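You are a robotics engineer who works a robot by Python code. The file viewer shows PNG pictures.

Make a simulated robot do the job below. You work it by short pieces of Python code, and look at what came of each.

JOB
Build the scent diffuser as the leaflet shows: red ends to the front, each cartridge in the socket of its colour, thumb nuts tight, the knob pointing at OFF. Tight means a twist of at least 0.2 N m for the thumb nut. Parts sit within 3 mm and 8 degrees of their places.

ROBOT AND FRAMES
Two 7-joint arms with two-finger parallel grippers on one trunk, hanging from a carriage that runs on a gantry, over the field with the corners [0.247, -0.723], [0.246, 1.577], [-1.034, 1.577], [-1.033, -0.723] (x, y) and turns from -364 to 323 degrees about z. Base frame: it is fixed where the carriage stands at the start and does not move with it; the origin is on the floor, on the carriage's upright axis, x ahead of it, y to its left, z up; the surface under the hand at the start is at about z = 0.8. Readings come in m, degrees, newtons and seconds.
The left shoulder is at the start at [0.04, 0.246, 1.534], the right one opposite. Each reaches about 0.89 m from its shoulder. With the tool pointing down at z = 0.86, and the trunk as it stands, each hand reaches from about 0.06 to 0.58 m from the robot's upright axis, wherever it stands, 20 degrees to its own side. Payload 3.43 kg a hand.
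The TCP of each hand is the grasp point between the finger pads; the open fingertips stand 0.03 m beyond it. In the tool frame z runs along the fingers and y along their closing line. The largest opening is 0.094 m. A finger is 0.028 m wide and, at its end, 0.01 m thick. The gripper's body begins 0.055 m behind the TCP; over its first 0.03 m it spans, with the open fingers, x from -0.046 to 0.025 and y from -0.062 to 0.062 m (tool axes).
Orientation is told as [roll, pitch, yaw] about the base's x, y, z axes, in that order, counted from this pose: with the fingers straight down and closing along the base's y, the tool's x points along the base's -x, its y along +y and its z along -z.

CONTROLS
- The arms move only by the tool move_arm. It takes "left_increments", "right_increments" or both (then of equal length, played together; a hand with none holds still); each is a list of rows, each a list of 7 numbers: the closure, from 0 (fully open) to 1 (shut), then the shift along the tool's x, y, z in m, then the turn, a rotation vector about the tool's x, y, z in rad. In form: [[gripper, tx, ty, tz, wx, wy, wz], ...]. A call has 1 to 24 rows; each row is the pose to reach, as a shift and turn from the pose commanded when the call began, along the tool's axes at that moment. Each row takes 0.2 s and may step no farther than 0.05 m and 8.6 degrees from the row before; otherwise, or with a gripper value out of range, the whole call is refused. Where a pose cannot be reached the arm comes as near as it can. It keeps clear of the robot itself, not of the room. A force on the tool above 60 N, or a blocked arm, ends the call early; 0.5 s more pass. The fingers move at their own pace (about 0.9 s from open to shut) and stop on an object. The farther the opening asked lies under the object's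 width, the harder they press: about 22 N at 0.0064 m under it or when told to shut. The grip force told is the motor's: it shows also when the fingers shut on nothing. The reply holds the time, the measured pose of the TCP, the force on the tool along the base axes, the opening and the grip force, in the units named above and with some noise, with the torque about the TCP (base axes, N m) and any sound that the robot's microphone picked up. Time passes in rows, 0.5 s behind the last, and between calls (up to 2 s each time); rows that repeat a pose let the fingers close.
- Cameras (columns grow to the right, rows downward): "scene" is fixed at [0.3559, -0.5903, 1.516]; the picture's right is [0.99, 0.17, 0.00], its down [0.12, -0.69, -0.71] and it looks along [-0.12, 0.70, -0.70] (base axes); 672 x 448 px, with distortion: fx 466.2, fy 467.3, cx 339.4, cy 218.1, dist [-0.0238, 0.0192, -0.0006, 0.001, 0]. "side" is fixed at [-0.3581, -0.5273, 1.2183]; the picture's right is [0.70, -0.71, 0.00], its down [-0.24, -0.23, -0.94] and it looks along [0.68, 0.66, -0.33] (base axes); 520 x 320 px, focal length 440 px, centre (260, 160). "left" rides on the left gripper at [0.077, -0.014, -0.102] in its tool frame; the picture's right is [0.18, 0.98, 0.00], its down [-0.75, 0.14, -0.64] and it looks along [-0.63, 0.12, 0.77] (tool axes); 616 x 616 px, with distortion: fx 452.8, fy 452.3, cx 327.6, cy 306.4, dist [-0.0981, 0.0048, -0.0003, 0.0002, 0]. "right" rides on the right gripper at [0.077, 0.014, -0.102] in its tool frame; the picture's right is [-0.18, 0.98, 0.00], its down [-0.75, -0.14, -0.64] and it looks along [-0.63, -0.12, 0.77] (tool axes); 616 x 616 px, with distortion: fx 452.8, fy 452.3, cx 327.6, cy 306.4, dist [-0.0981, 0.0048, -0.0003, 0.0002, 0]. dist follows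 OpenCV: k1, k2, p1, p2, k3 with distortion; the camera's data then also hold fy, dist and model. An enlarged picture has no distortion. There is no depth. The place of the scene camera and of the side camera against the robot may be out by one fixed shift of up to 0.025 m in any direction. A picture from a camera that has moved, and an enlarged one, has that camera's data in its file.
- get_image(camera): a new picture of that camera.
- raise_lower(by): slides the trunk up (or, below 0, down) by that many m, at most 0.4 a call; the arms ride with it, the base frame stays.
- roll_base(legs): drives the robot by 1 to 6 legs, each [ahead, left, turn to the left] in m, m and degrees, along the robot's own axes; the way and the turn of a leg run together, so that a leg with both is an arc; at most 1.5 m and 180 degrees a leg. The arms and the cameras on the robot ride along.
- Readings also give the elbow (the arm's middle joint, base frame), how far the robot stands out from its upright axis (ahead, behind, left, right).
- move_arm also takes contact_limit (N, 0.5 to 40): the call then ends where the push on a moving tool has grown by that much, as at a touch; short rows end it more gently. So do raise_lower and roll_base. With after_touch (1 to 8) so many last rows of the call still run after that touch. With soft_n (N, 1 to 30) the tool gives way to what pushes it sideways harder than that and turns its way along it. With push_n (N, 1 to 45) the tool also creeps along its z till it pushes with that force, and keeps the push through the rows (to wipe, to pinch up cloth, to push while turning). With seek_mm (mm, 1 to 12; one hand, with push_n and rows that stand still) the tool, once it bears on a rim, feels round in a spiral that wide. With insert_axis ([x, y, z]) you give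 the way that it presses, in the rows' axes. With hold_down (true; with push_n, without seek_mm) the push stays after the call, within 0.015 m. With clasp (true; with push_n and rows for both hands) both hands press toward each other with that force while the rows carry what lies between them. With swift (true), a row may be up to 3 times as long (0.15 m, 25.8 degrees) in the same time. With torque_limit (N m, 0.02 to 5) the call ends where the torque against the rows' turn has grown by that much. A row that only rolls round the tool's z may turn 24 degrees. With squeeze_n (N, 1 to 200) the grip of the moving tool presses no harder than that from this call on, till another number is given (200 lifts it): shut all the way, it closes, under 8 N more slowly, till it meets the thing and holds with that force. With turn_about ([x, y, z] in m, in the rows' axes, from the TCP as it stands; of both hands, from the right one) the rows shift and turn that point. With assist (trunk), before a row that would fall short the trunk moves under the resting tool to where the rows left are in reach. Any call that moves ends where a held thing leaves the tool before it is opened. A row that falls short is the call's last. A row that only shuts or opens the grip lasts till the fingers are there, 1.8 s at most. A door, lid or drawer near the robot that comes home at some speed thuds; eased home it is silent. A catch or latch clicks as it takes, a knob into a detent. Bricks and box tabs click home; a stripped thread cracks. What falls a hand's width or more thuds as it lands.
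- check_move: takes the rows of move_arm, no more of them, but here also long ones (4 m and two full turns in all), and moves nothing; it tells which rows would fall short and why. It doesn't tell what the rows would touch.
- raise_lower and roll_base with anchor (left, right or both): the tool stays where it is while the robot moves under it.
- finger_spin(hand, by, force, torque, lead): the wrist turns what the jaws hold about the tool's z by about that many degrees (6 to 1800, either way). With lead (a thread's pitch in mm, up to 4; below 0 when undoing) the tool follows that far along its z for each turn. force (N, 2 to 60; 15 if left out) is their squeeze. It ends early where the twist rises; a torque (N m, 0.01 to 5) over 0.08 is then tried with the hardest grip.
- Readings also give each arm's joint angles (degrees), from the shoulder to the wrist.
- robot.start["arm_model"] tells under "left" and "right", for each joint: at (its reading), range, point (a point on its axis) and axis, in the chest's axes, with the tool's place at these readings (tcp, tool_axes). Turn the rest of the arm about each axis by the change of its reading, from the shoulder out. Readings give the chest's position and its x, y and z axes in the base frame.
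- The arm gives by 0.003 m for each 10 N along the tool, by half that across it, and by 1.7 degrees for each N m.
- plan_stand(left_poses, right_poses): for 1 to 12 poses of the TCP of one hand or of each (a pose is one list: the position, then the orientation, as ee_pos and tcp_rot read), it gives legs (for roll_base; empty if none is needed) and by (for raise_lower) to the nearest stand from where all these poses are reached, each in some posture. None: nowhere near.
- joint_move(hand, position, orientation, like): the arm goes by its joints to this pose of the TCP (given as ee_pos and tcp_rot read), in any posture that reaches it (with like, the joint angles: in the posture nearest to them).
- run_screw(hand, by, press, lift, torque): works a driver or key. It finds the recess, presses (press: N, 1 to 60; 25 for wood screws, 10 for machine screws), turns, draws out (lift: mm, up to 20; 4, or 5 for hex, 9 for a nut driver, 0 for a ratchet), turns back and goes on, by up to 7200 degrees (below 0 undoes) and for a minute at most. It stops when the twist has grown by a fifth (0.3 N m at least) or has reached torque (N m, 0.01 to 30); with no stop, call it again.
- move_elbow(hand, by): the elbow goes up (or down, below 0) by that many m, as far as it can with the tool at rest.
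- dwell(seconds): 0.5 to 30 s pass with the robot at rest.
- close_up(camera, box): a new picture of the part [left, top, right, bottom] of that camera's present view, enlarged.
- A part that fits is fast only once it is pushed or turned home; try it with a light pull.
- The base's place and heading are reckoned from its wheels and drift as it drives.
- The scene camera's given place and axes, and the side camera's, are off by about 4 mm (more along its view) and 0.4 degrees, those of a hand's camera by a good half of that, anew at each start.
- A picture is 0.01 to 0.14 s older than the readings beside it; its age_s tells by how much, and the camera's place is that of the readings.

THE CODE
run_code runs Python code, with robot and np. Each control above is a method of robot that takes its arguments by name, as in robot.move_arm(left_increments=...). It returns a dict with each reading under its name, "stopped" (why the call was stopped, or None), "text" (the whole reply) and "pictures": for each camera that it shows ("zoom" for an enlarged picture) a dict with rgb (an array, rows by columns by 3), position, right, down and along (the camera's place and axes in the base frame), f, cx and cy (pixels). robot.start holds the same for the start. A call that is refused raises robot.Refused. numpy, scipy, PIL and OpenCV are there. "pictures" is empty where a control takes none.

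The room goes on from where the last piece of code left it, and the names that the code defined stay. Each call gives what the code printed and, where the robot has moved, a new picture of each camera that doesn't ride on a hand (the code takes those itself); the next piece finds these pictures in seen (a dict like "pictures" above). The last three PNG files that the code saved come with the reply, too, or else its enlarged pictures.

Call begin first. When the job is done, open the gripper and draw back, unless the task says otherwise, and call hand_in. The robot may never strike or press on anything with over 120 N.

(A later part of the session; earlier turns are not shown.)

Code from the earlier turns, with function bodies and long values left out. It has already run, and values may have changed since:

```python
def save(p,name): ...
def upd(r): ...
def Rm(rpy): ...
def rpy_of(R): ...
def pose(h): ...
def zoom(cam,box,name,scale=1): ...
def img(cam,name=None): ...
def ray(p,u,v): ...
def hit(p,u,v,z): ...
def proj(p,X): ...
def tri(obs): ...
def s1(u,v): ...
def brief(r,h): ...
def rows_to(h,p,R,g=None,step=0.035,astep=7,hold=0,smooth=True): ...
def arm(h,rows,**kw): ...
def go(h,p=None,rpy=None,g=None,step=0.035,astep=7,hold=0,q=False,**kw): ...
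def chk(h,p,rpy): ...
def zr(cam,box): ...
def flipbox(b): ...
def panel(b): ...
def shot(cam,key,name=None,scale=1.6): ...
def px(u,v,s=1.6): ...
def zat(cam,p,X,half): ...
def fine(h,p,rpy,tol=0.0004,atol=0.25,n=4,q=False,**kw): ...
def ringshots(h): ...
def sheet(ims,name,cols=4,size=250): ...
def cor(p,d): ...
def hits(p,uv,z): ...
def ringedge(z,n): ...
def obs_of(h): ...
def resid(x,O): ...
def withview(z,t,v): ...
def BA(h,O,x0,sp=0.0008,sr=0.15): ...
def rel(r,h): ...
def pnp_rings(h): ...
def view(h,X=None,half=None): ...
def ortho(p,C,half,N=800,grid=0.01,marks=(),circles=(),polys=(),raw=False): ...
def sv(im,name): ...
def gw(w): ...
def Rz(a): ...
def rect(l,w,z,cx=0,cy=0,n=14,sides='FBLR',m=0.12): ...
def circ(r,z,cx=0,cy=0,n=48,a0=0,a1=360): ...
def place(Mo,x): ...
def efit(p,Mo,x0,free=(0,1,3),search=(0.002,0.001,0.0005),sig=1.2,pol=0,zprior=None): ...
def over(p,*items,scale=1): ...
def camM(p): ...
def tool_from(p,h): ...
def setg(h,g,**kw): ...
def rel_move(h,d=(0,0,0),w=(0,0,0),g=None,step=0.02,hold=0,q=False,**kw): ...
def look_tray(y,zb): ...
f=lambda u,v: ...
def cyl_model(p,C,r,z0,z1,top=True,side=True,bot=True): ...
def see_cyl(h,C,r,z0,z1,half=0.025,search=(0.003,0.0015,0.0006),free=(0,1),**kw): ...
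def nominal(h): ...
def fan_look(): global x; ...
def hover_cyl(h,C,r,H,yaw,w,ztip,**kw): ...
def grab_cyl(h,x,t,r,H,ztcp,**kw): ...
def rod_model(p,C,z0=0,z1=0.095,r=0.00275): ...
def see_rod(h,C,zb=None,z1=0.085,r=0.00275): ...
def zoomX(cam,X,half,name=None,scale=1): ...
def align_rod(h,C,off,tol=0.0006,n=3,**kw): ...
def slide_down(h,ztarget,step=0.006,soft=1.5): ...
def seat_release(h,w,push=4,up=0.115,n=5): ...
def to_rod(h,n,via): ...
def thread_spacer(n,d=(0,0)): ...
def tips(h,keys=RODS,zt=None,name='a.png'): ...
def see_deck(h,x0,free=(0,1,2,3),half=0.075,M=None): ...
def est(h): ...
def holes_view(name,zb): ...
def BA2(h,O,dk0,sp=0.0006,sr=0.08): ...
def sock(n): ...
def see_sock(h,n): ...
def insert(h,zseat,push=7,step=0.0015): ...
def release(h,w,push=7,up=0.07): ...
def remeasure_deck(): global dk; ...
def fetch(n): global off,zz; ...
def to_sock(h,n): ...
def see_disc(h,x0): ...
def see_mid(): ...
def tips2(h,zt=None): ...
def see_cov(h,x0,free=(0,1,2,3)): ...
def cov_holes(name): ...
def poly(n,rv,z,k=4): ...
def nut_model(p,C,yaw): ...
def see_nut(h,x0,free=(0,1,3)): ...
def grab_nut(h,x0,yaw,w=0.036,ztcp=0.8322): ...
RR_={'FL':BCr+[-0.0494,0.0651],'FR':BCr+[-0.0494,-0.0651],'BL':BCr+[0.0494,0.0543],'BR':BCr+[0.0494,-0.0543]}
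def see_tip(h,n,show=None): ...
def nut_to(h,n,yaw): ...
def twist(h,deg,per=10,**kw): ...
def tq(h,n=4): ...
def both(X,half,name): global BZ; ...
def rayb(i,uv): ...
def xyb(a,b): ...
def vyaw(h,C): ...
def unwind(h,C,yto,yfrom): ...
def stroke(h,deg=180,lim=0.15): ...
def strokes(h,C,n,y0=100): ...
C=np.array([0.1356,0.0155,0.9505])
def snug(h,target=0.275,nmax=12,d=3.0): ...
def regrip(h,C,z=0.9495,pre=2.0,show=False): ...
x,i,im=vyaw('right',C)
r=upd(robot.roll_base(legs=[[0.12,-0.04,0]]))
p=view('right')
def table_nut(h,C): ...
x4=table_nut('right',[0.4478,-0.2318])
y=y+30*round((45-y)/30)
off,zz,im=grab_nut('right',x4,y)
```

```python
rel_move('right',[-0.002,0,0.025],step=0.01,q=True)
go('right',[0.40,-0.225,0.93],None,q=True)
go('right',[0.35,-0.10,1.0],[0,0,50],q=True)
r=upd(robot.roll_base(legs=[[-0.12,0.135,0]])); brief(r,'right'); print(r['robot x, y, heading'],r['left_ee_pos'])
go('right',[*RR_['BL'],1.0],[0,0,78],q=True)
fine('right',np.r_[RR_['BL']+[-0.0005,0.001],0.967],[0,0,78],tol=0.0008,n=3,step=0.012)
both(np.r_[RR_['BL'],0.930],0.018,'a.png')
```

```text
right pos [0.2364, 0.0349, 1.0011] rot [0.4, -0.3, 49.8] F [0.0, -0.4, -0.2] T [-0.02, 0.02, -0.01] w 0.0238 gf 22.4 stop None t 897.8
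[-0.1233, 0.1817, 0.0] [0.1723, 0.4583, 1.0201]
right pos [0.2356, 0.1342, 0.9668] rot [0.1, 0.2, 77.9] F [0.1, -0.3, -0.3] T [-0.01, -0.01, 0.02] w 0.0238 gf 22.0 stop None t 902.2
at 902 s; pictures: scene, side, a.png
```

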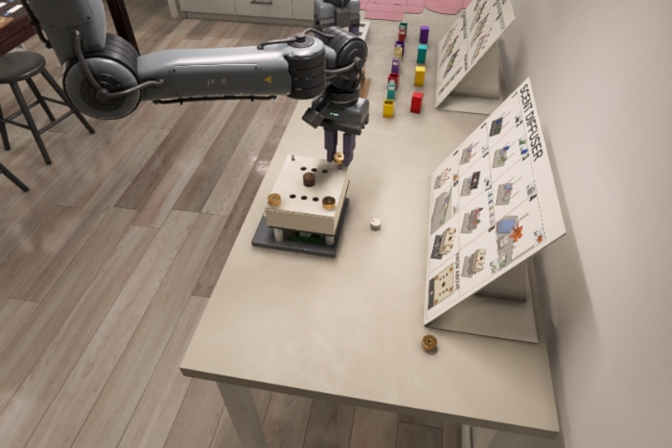

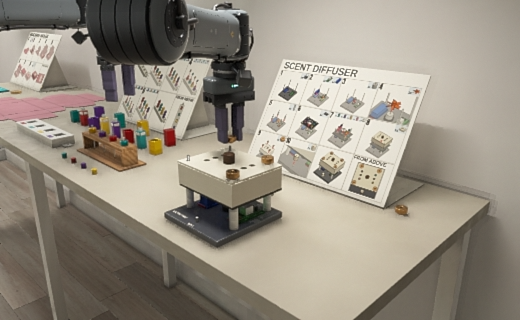

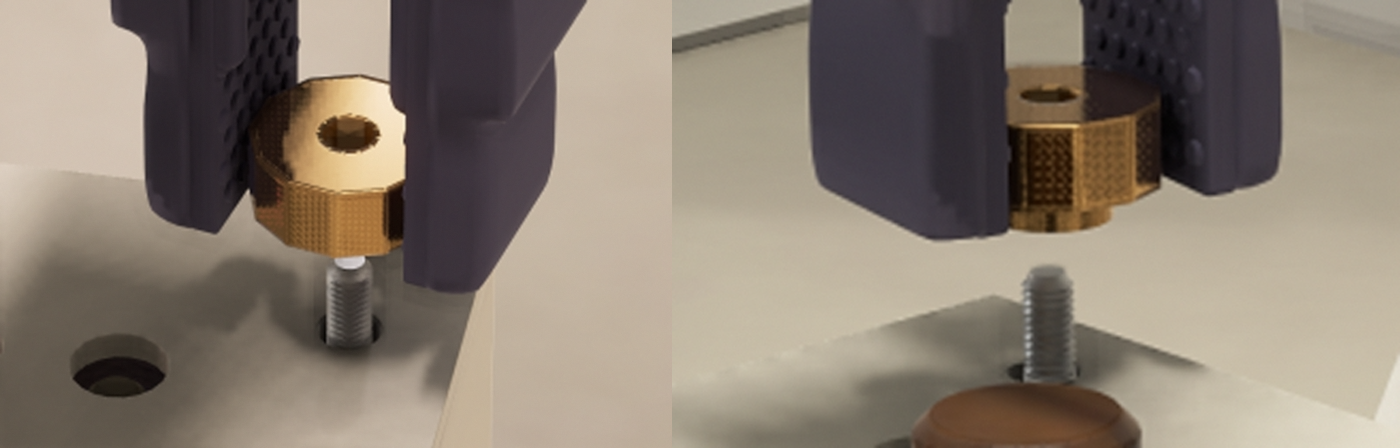

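```python
n_,zn=xyb((349,133),(1047,95)); r_,zr_=xyb((350,260),(1048,270)); print(zn,zr_,(n_-r_)*1e3)
d=r_-n_
rel_move('right',[d[0],d[1],-0.004],step=0.002)
both(np.r_[RR_['BL'],0.930],0.018,'a.png')
```

```text
[0.96127    0.96247962] [0.94038127 0.94177618] [-0.04646533 -0.57552549]
right pos [0.2367, 0.1341, 0.9607] rot [0.1, 0.2, 77.9] F [0.0, 0.4, -0.2] T [-0.01, 0.0, 0.01] w 0.0238 gf 21.6 stop None t 903.0
at 903 s; pictures: scene, side, a.png
```

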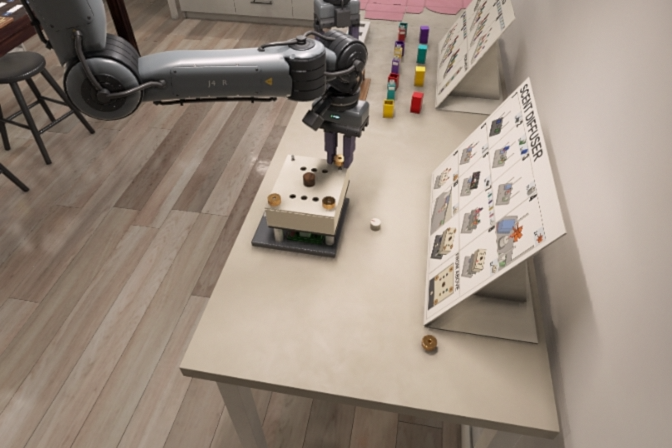

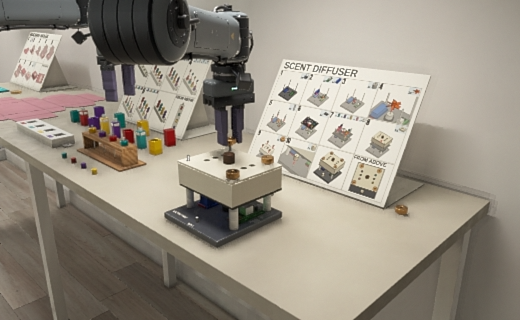

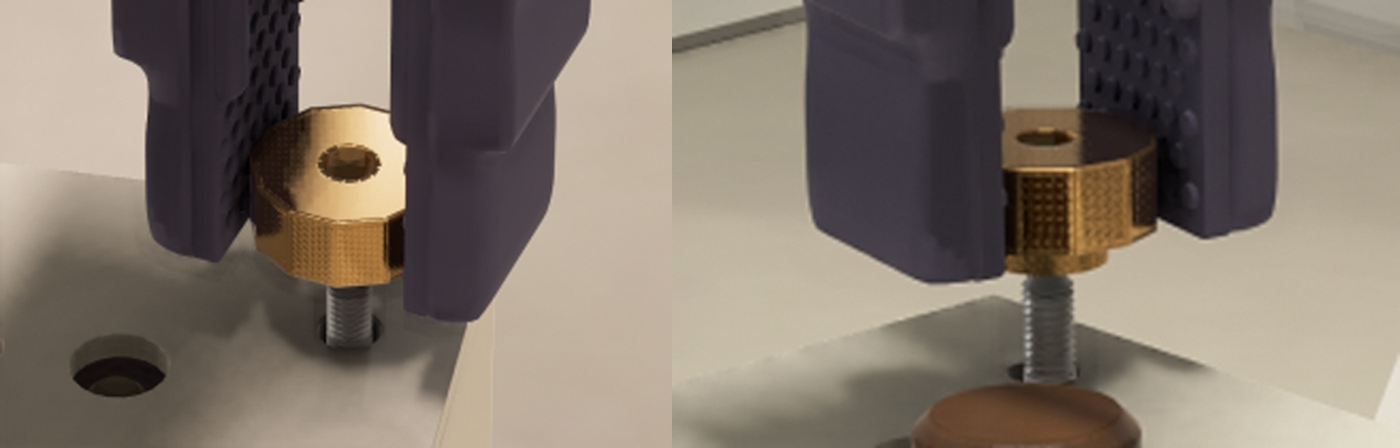

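```python
r=arm('right',[[1,0,0,0,0,0,0]]*8,push_n=4,soft_n=1.0); brief(r,'right')
r=arm('right',[[1,0,0,0,0,0,0]]*5,push_n=4,soft_n=1.0); brief(r,'right')
both(np.r_[RR_['BL'],0.930],0.018,'a.png')
```

```text
right pos [0.2355, 0.1353, 0.9508] rot [0.2, -0.1, 78.3] F [-1.3, -0.7, 3.8] T [0.01, 0.0, -0.04] w 0.0241 gf 22.2 stop None t 904.9
right pos [0.2355, 0.1353, 0.9508] rot [0.2, -0.1, 78.3] F [-0.5, -1.9, 2.6] T [0.01, -0.02, -0.03] w 0.0241 gf 22.0 stop None t 906.1
at 906 s; pictures: scene, side, a.png
```

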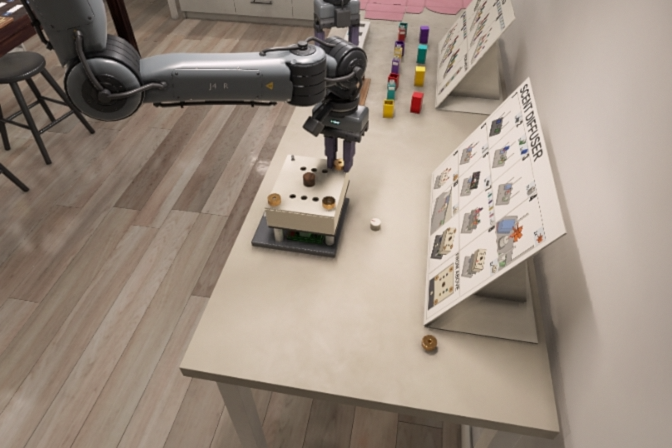

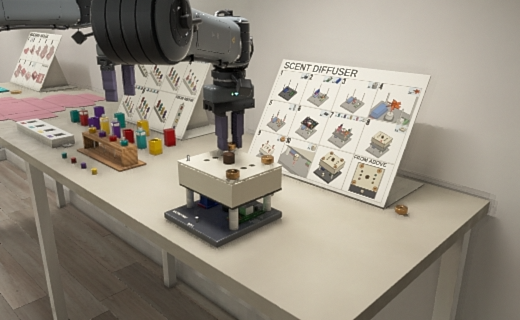

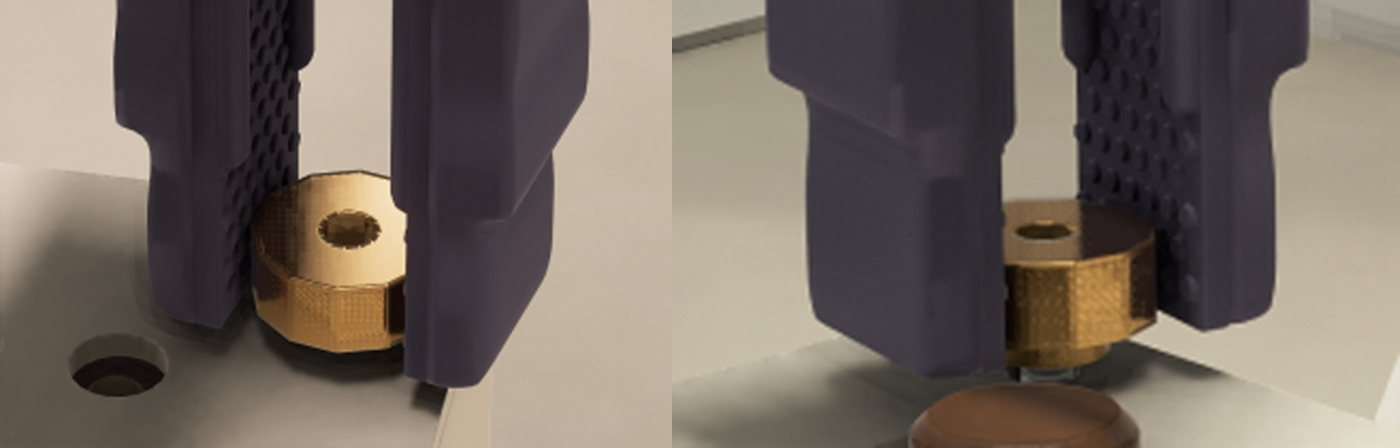

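```python
r,tight=stroke('right')
C=np.array([0.2356,0.1345,0.9518])
if not tight: r,tight=strokes('right',C,3)
both(np.r_[RR_['BL'],0.930],0.018,'a.png')
```

```text
grip [0.2355, 0.1353, 0.9508] 78.3 0.0241 [-0.6, 0.1, 3.2]
   [0.2359, 0.1348, 0.9506] 18.4 0.0241 [1.7, 1.1, 2.6] 0.05 None None
   [0.2352, 0.1342, 0.9509] -41.6 0.0241 [2.2, -1.2, 0.1] 0.02 None None
   [0.2364, 0.1333, 0.9505] -101.9 0.0243 [-1.2, -2.6, 3.3] 0.03 None None
grip [0.2349, 0.136, 0.9519] 107.7 0.0239 [-0.1, 1.9, -0.2]
   [0.2352, 0.1359, 0.9518] 48.1 0.0239 [-1.0, 2.3, 3.8] 0.0 None None
   [0.2354, 0.1356, 0.9516] -11.8 0.0239 [-1.7, 1.1, 2.6] 0.01 None None
   [0.2351, 0.1355, 0.9514] -71.8 0.0239 [0.6, -0.8, 2.8] 0.02 None None
grip [0.2353, 0.1344, 0.952] 108.7 0.0241 [-0.8, -0.7, 2.4]
   [0.2337, 0.1343, 0.9533] 48.3 0.0241 [-3.7, 1.8, 4.3] 0.04 None None
   [0.232, 0.1361, 0.9523] -11.5 0.0241 [-4.7, 4.2, 0.7] 0.07 None None
   [0.2333, 0.1372, 0.9531] -71.4 0.0241 [-0.6, 6.9, 1.2] 0.02 None None
grip [0.2347, 0.1347, 0.9513] 108.4 0.024 [-0.2, 1.0, 0.3]
   [0.2332, 0.1348, 0.9515] 48.7 0.024 [-3.4, 0.1, 4.0] 0.05 None None
   [0.2346, 0.1353, 0.9509] -11.2 0.024 [-2.8, 2.9, 1.3] -0.01 None None
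   [0.2351, 0.1358, 0.9507] -71.1 0.024 [-4.0, 3.7, 1.8] 0.02 None None
at 962 s; pictures: scene, side, a.png
```

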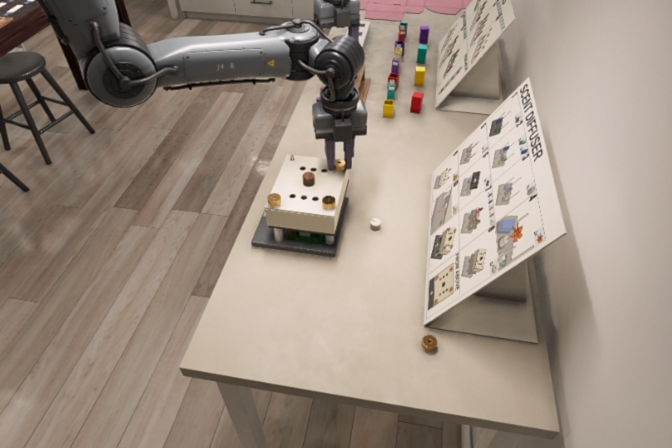

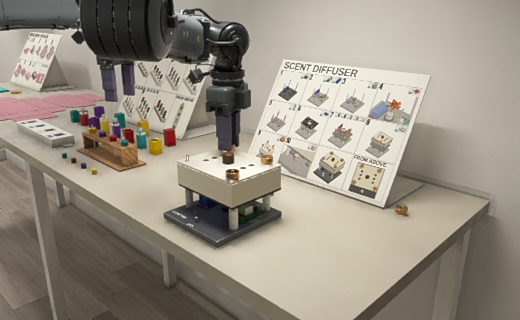

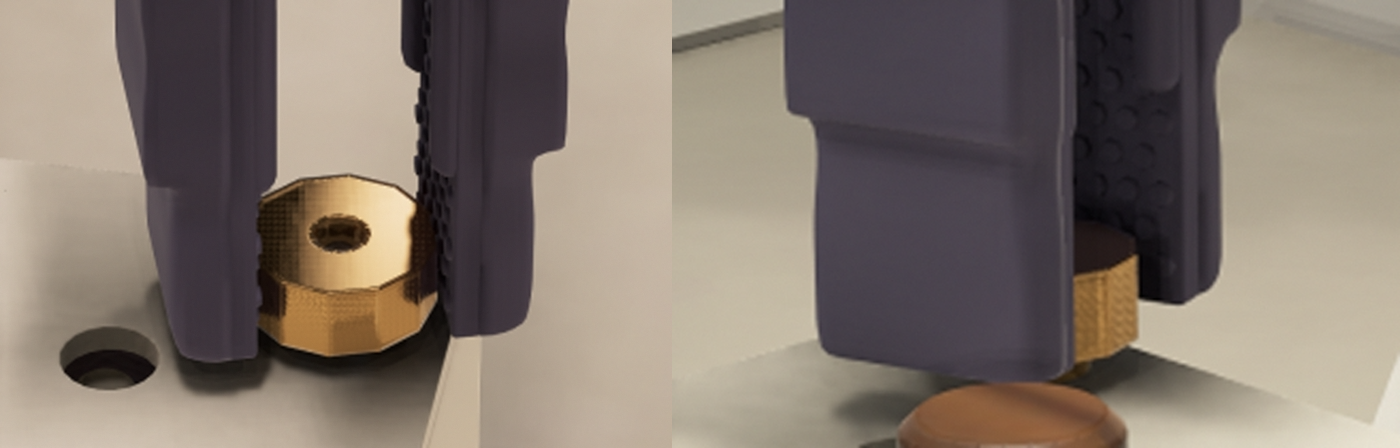

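```python
def stroke(h,deg=180,lim=0.15):
    r=arm(h,[[1,0,0,0,0,0,0]]*3,soft_n=1.0); print('grip',r[h+'_ee_pos'],r[h+'_tcp_rot'][2],r[h+'_gripper_width'],r[h+'_force'])
    for k in range(int(deg//60)):
        r=arm(h,[[1,0,0,0,0,0,np.radians(60)*j/8] for j in range(1,9)],push_n=3,torque_limit=lim,soft_n=1.5)
        print('  ',r[h+'_ee_pos'],r[h+'_tcp_rot'],r[h+'_gripper_width'],r[h+'_force'],r[h+'_wrist_torque'][2],r['stopped'],r.get('heard'))
        if r['stopped'] or r[h+'_wrist_torque'][2]>lim: return r,True
    return r,False
C=np.array([0.2348,0.1358,0.9508])
r,tight=strokes('right',C,1)
both(np.r_[RR_['BL'],0.930],0.018,'a.png')
```

```text
grip [0.2333, 0.1376, 0.9484] 108.8 0.0239 [0.2, -0.5, 0.7]
   [0.2376, 0.1374, 0.9496] [-0.2, -0.4, 49.0] 0.0239 [1.5, 0.1, 2.0] 0.02 None None
   [0.2378, 0.1358, 0.9486] [-0.1, -0.2, -10.9] 0.0239 [-0.3, -3.4, 3.2] 0.01 None None
   [0.2359, 0.1332, 0.9488] [0.0, -0.1, -70.9] 0.0239 [-2.4, -0.7, 2.5] 0.05 None None
at 978 s; pictures: scene, side, a.png
```

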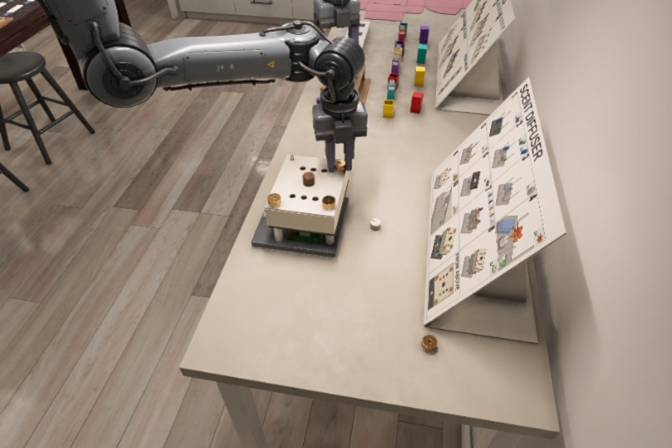

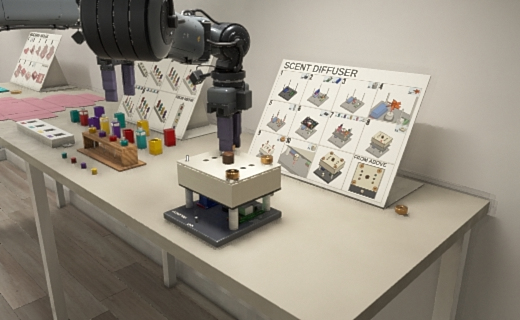

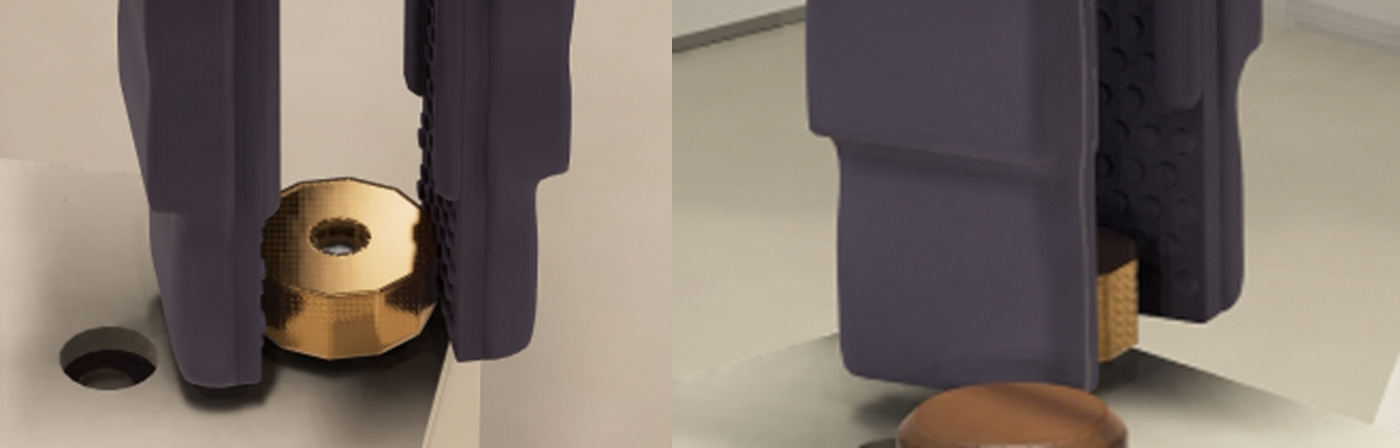

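```python
C=np.array([0.2352,0.1352,0.9510])
r,tight=strokes('right',C,3)
both(np.r_[RR_['BL'],0.930],0.018,'a.png')
```

```text
grip [0.2347, 0.1342, 0.9521] 108.9 0.024 [-1.1, -0.5, -0.4]
   [0.2344, 0.1355, 0.9511] [0.2, -0.1, 48.8] 0.024 [-1.7, -0.5, 3.2] 0.02 None None
   [0.2331, 0.1365, 0.9513] [0.2, 0.0, -11.0] 0.024 [-0.6, 3.2, 2.7] 0.07 None None
   [0.2348, 0.1372, 0.9499] [0.2, 0.2, -71.1] 0.024 [1.5, 3.3, 2.2] 0.16 None None
at 993 s; pictures: scene, side, a.png
```

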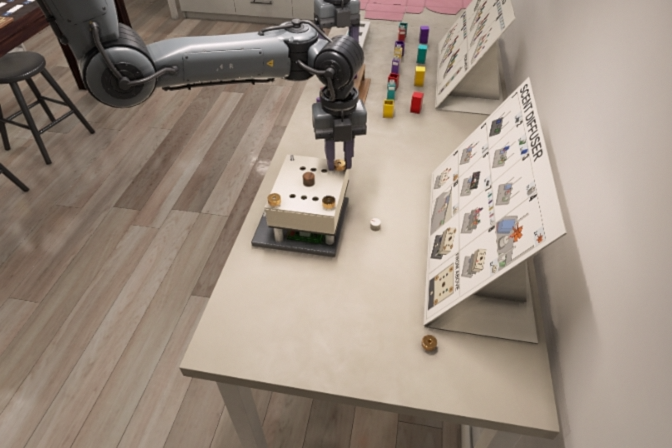

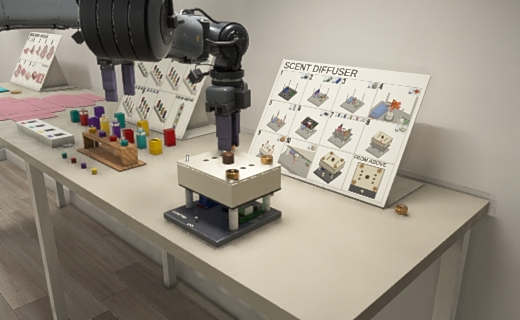

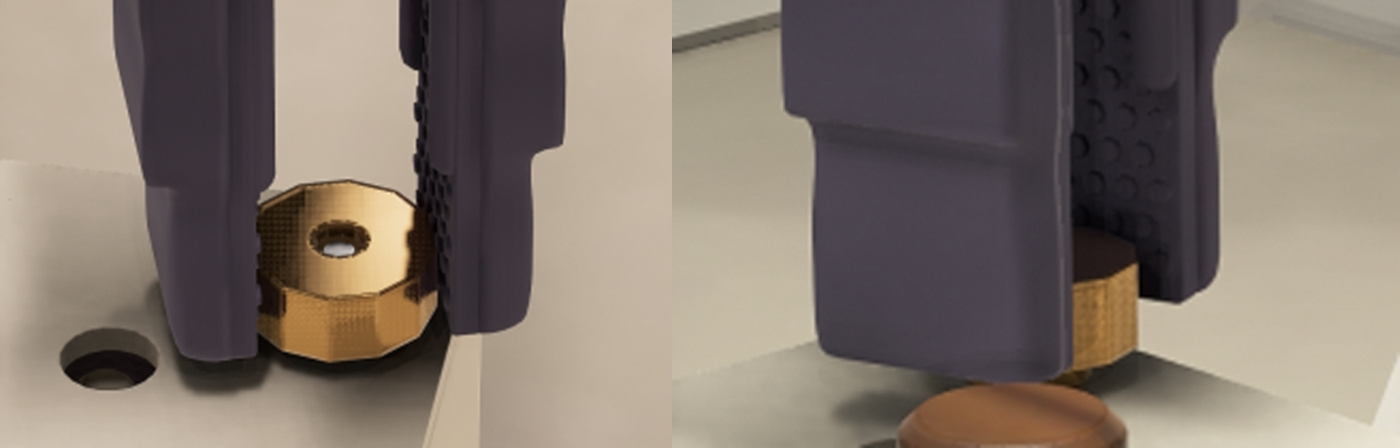

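```python
setg('right',gw(0.040)); unwind('right',C,49,-71)
im=regrip('right',C[:2],pre=0)
snug('right',target=0.28,nmax=20,d=4)
both(np.r_[RR_['BL'],0.930],0.018,'a.png')
```

```text
nut [0.2348 0.1358 0.9155 5.2764] vy%30 5.3 {'med': 0.057, 'inl': 0.95} nut-tool [-0.5  0.7] dy 1.3
grip [0.2346, 0.1344, 0.95] 50.3 0.024 [-0.6, -0.4, 0.5]
46.4 -0.02 [-1.1, 3.0, -2.6] 0.0239 None
42.8 0.16 [1.8, 0.4, -3.9] 0.0239 None
38.9 0.12 [-0.7, -0.5, -1.0] 0.0238 None
34.6 0.11 [1.6, -1.1, -0.1] 0.0238 None
30.8 0.17 [0.3, 2.5, 0.4] 0.0241 None
26.9 0.16 [-1.2, -0.5, -0.1] 0.024 None
23.0 0.18 [0.6, 0.0, -0.1] 0.024 None
18.9 0.13 [-1.1, 0.5, -2.5] 0.024 None
14.7 0.18 [-2.9, 0.1, 0.3] 0.024 None
11.0 0.18 [-1.9, 0.0, 0.0] 0.024 None
6.7 0.13 [-2.9, -1.1, 0.0] 0.024 None
2.9 0.19 [-1.9, 0.7, -0.2] 0.024 None
-1.3 0.2 [-0.1, 2.4, 0.2] 0.024 None
-4.9 0.18 [-2.5, 1.9, -0.5] 0.024 None
-9.1 0.16 [-1.2, 4.4, 0.5] 0.024 None
-13.3 0.15 [1.4, 1.7, -1.1] 0.024 None
-17.3 0.23 [0.8, 2.4, -0.5] 0.024 None
-20.7 0.23 [0.4, 2.3, 0.0] 0.024 None
-25.0 0.24 [0.1, 0.9, -0.3] 0.024 None
-29.2 0.22 [0.0, 2.4, -0.1] 0.024 None
at 1019 s; pictures: scene, side, a.png
```

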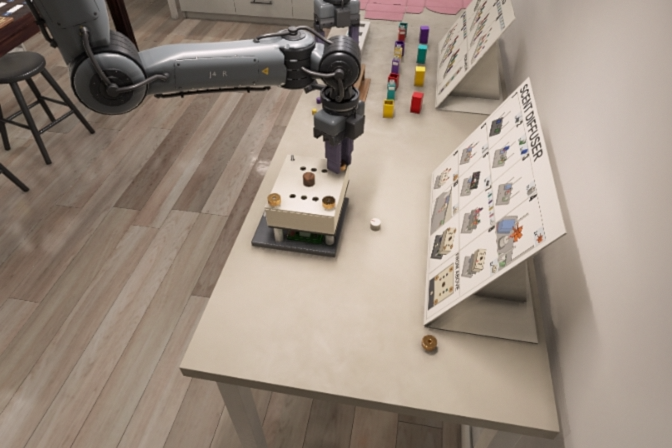

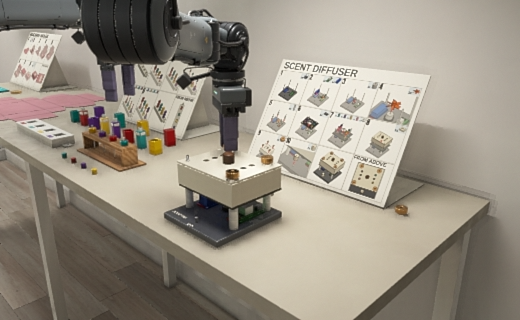

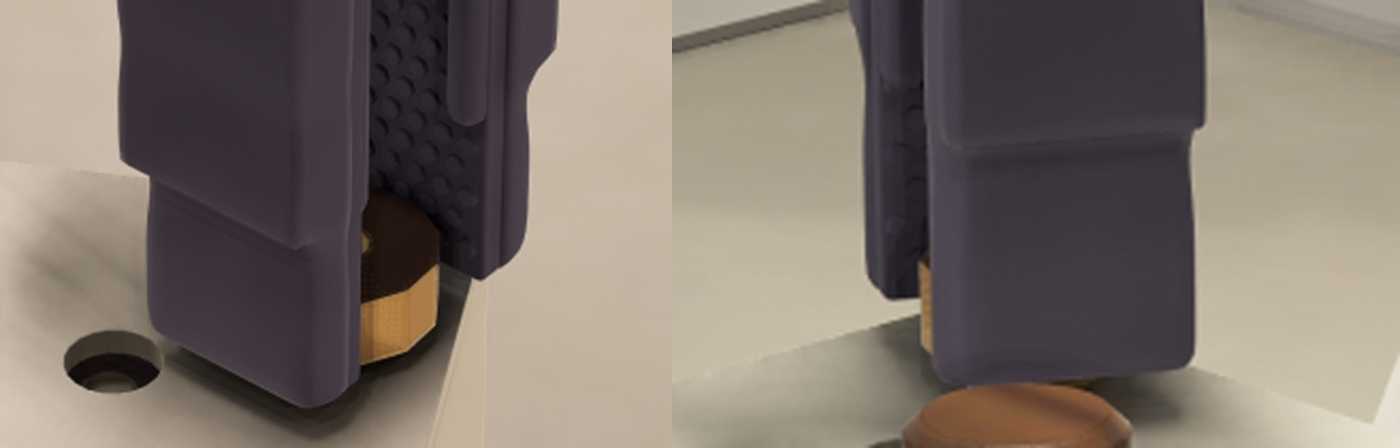

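```python
im=regrip('right',C[:2],pre=0)
snug('right',target=0.285,nmax=14,d=3.5)
setg('right',gw(0.040))
x,i,im=vyaw('right',C); print(np.round(x,4),x[3]%30,i)
both(np.r_[RR_['BL'],0.930],0.018,'a.png')
```

```text
nut [ 0.2361  0.1371  0.9155 17.4485] vy%30 17.4 {'med': 0.077, 'inl': 0.98} nut-tool [-0.8  0. ] dy 1.7
grip [0.2343, 0.1359, 0.9497] -27.7 0.0243 [-0.7, 0.1, 0.6]
-30.8 0.25 [-0.1, 0.0, 3.1] 0.0243 None
-34.4 0.12 [-0.2, 2.6, 0.0] 0.0243 None
-38.0 0.24 [-0.3, 0.0, -0.8] 0.0243 None
-41.3 0.23 [2.4, -2.6, -0.1] 0.0243 None
-45.1 0.17 [0.6, -2.2, 0.9] 0.0243 None
-48.4 0.14 [1.6, 0.7, -1.2] 0.0243 None
-51.8 0.28 [0.3, -0.3, -0.4] 0.0243 None
-55.3 0.27 [0.2, -0.2, -0.7] 0.0243 None
-58.8 0.32 [2.0, -0.4, -3.5] 0.0244 None
[ 0.2363  0.1369  0.9155 22.9622] 22.962166811687318 {'med': 0.081, 'inl': 0.97}
at 1033 s; pictures: scene, side, a.png
```

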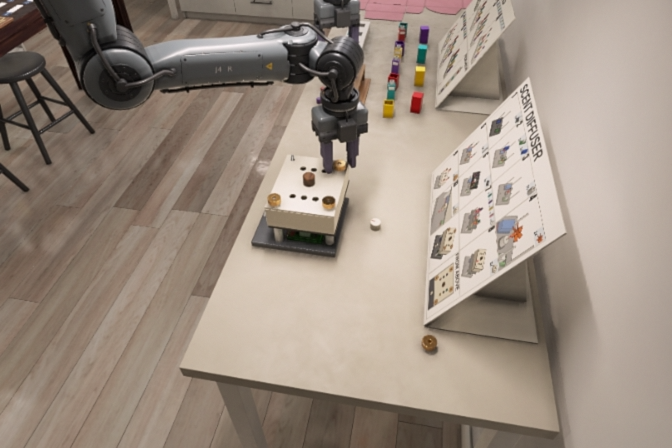

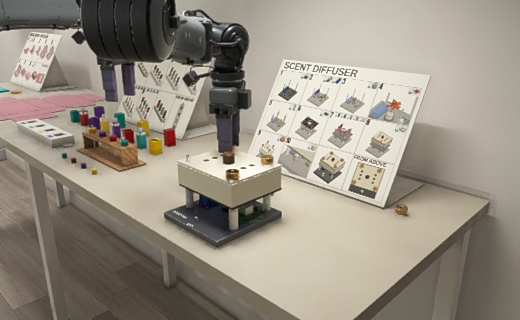

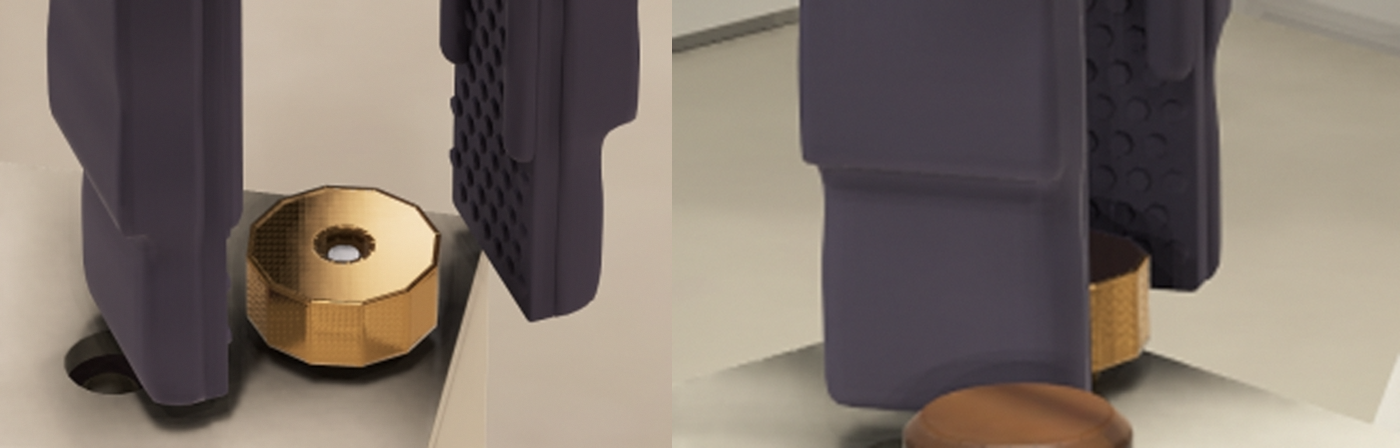

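```python
im=regrip('right',C[:2],pre=0)
snug('right',target=0.3,nmax=6,d=3)
setg('right',gw(0.040))
x,i,im=vyaw('right',C); print(np.round(x,4),x[3]%30,i)
rel_move('right',[0,0,0.035],step=0.012,q=True)
go('right',[0.22,0.02,1.0],[0,0,20],q=True)
r=upd(robot.roll_base(legs=[[0.115,-0.135,0]])); brief(r,'right'); print(r['robot x, y, heading'])
go('right',[0.425,-0.185,0.96],[0,0,90],g=gw(0.036),q=True)
go('right',[0.438,-0.170,0.91],[0,0,90],q=True)
x3=table_nut('right',[0.440,-0.163])
p=view('right')
sv(np.hstack([p['rgb'],ortho(p,[0.445,-0.15,0.80],0.05,616,grid=0.01)]),'a.png')
```

```text
nut [ 0.2363  0.1368  0.9155 22.785 ] vy%30 22.8 {'med': 0.075, 'inl': 1.0} nut-tool [-0.3 -0.8] dy 7.3
grip [0.2355, 0.1337, 0.9513] -51.9 0.024 [-0.3, -0.4, -0.4]
-54.8 0.12 [-0.1, -0.2, -0.5] 0.024 None
-57.6 0.22 [0.2, 0.1, 0.1] 0.0244 None
-60.2 0.29 [0.7, 1.5, -0.1] 0.0245 None
-63.0 0.26 [0.7, 2.4, 0.0] 0.0243 None
-66.5 0.15 [-1.5, 1.9, 0.0] 0.0244 None
-69.4 0.19 [1.3, 0.7, 0.4] 0.0244 None
[ 0.2358  0.1353  0.9155 15.8665] 15.866516021242788 {'med': 0.051, 'inl': 0.97}
right pos [0.3344, -0.1148, 0.9984] rot [0.1, 0.1, 19.9] F [0.0, -0.1, -0.6] T [-0.01, 0.0, 0.01] w 0.0403 gf 0.1 stop None t 1048.3
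[-0.0142, 0.0457, 0.2]
[ 0.441  -0.1622  0.7997 17.6949] {'med': 0.049, 'inl': 1.0}
at 1053 s; pictures: scene, side, a.png
```

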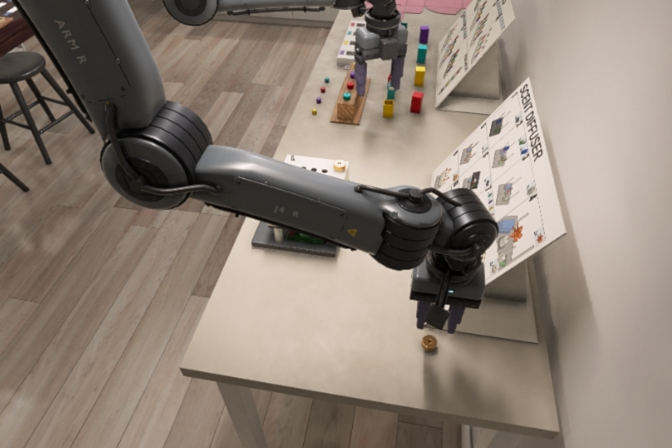

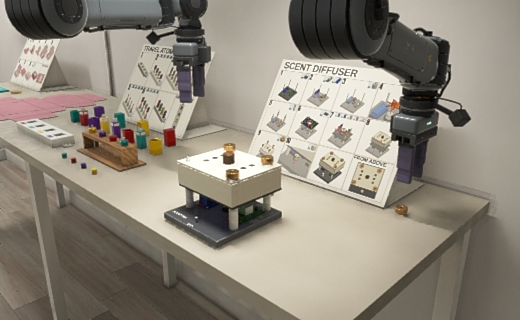

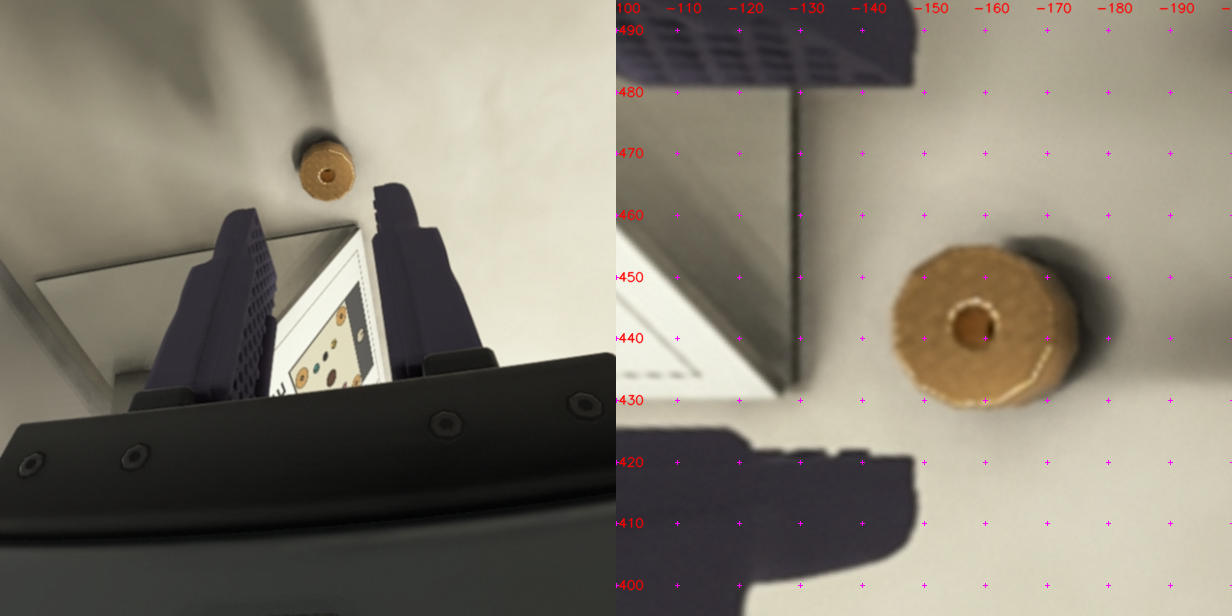

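```python
go('right',[0.441,-0.1635,0.90],[0,0,92.7],q=True)
r=go('right',[0.441,-0.1635,0.853],[0,0,92.7],step=0.006,contact_limit=3)
both([0.46,-0.14,0.89],0.07,'a.png')
```

```text
right pos [0.4391, -0.1608, 0.8537] rot [0.1, 0.2, 92.4] F [-0.2, -0.2, 0.5] T [-0.03, 0.0, 0.0] w 0.0355 gf 0.0 stop None t 1055.6
at 1056 s; pictures: scene, side, a.png
```

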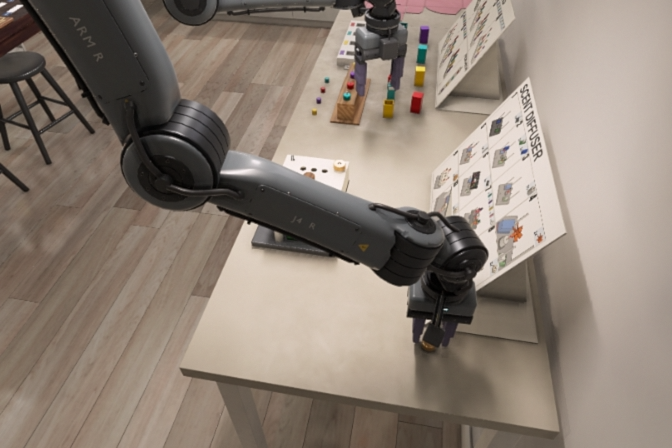

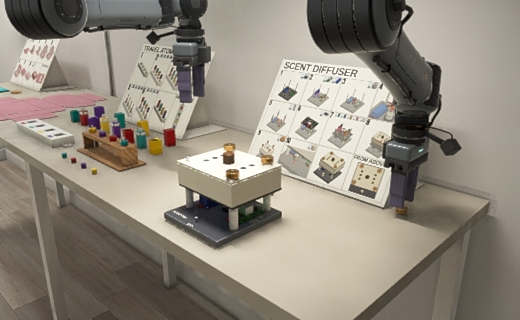

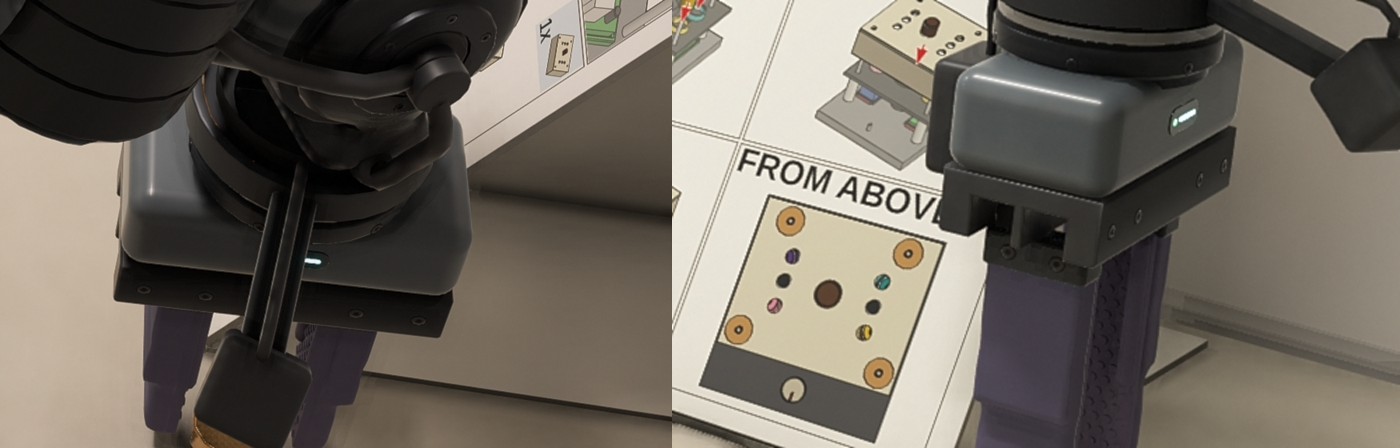

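```python
off,zz,im=grab_nut('right',x3,92.7)
sv(im,'a.png')
```

```text
nut [ 0.4416 -0.1616  0.7997 17.499 ] {'med': 0.011, 'inl': 0.91} tool [ 0.4419 -0.1634  0.8535] nut-tool [ -0.3   1.8 -53.8] [ 0.1 -0.  92.8]
turn -0.3
nut [ 0.4409 -0.1618  0.7997 17.5574] {'med': 0.014, 'inl': 0.93} tool [ 0.4402 -0.1613  0.8328] nut-tool [  0.7  -0.5 -33.1] [ 0.3 -0.  92.3]
nut [ 0.4414 -0.162   0.7997 17.4919] {'med': 0.021, 'inl': 0.93} tool [ 0.4418 -0.1626  0.8334] nut-tool [ -0.4   0.6 -33.7] [ 0.1 -0.  92.3]
right pos [0.4415, -0.1632, 0.8325] rot [0.1, 0.0, 92.4] F [-0.8, -0.1, 0.0] T [-0.01, -0.04, 0.03] w 0.0243 gf 21.9 stop None t 1060.8
nut [ 0.4424 -0.1615  0.7997 17.1652] {'med': 0.043, 'inl': 0.84} tool [ 0.4418 -0.1624  0.8327] nut-tool [  0.6   0.9 -33. ] [ 0.2 -0.  92.3]
off [-0.85 -0.78 33.  ] zz 32.9
at 1061 s; pictures: scene, side, a.png
```

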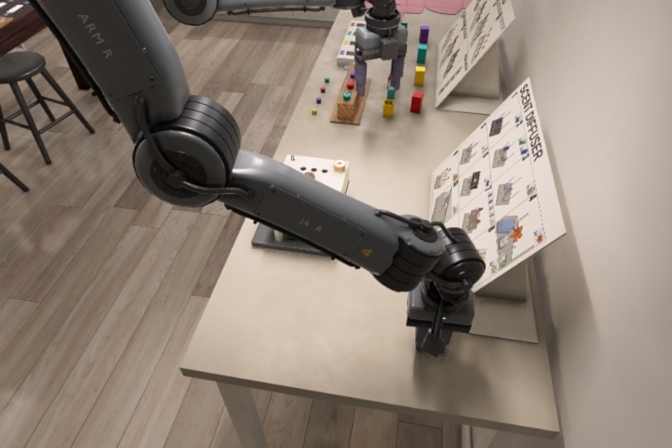

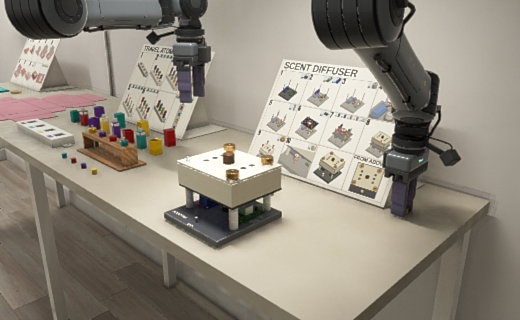

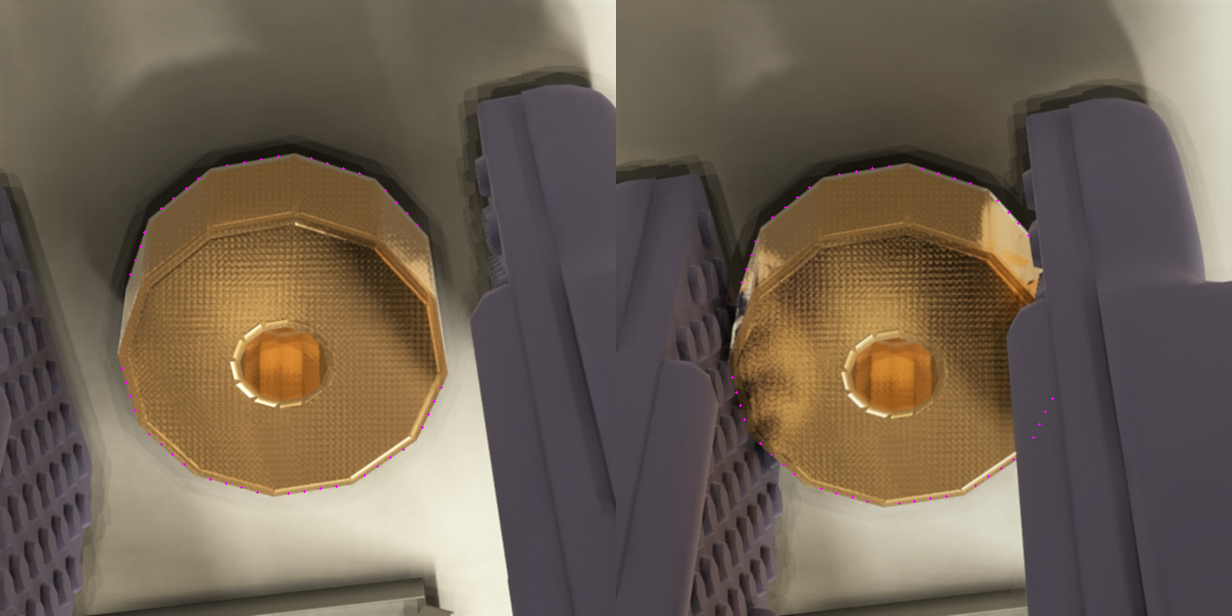

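```python
rel_move('right',[-0.004,-0.003,0.025],step=0.01,q=True)
go('right',[0.40,-0.18,0.93],None,q=True)
go('right',[0.35,-0.10,1.0],[0,0,70],q=True)
r=upd(robot.roll_base(legs=[[-0.20,0.145,0]])); brief(r,'right'); print(r['robot x, y, heading'],r['left_ee_pos'])
go('right',[*RR_['FL'],1.0],[0,0,78],q=True)
fine('right',np.r_[RR_['FL']+[-0.002,0.0015],0.967],[0,0,78],tol=0.0008,n=3,step=0.012)
both(np.r_[RR_['FL'],0.930],0.018,'a.png')
```

```text
right pos [0.1505, 0.0434, 1.0013] rot [0.2, -0.2, 69.8] F [0.5, 0.3, -0.2] T [0.02, -0.01, -0.01] w 0.0239 gf 22.2 stop None t 1066.1
[-0.2082, 0.1923, 0.1] [0.0906, 0.4661, 1.0215]
right pos [0.1351, 0.1445, 0.967] rot [0.2, -0.2, 77.7] F [0.6, -0.2, 0.3] T [-0.02, 0.0, 0.03] w 0.0239 gf 21.8 stop None t 1070.0
at 1070 s; pictures: scene, side, a.png
```

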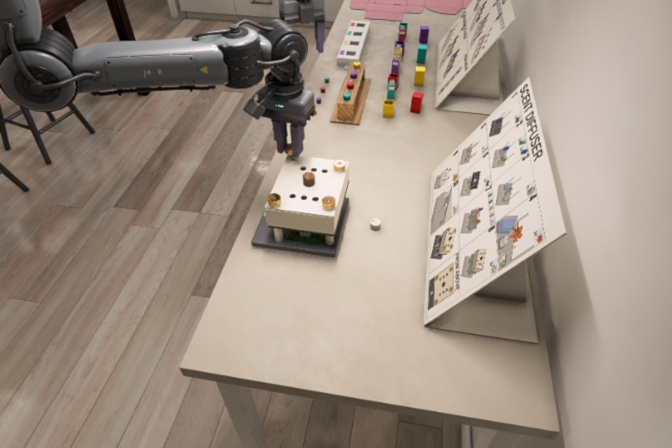

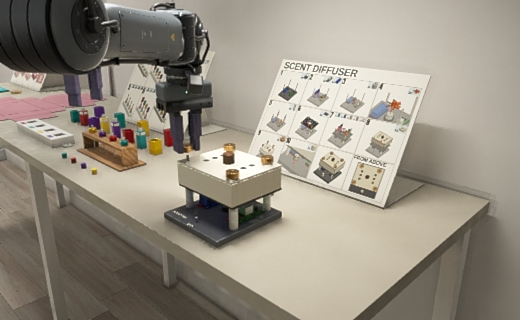

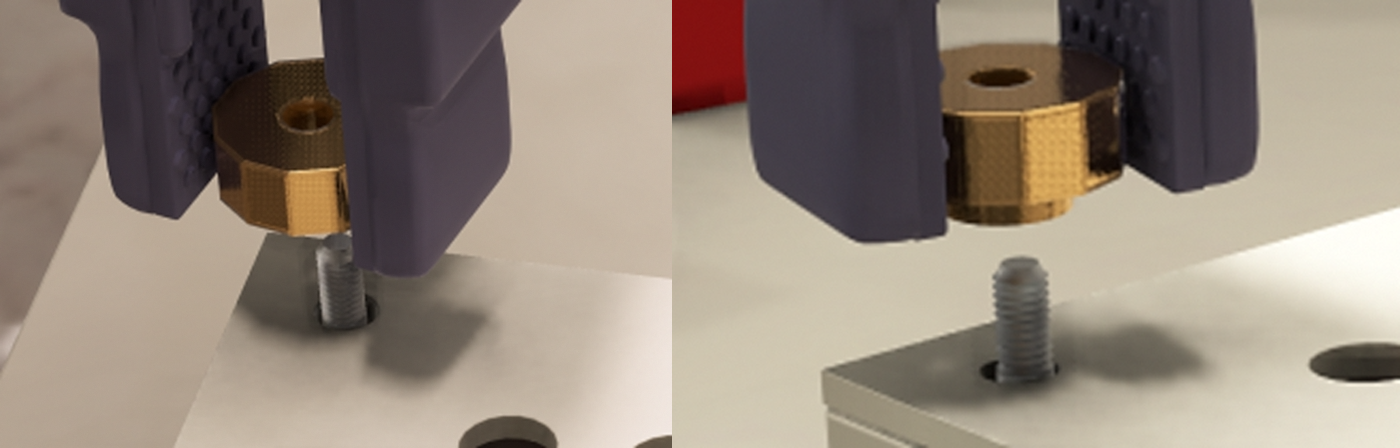

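```python
n_,zn=xyb((308,116),(1001,77)); r_,zr_=xyb((338,243),(1020,262)); print(zn,zr_,(n_-r_)*1e3)
d=r_-n_
rel_move('right',[d[0],d[1],-0.0035],step=0.002)
both(np.r_[RR_['FL'],0.930],0.018,'a.png')
```

```text
[0.96211171 0.96303159] [0.94076625 0.94175482] [-2.1104601  -1.44239419]
right pos [0.1366, 0.1452, 0.9652] rot [0.2, -0.2, 77.7] F [-0.7, -0.6, -0.8] T [-0.01, -0.03, 0.04] w 0.0239 gf 21.7 stop None t 1070.9
at 1071 s; pictures: scene, side, a.png
```

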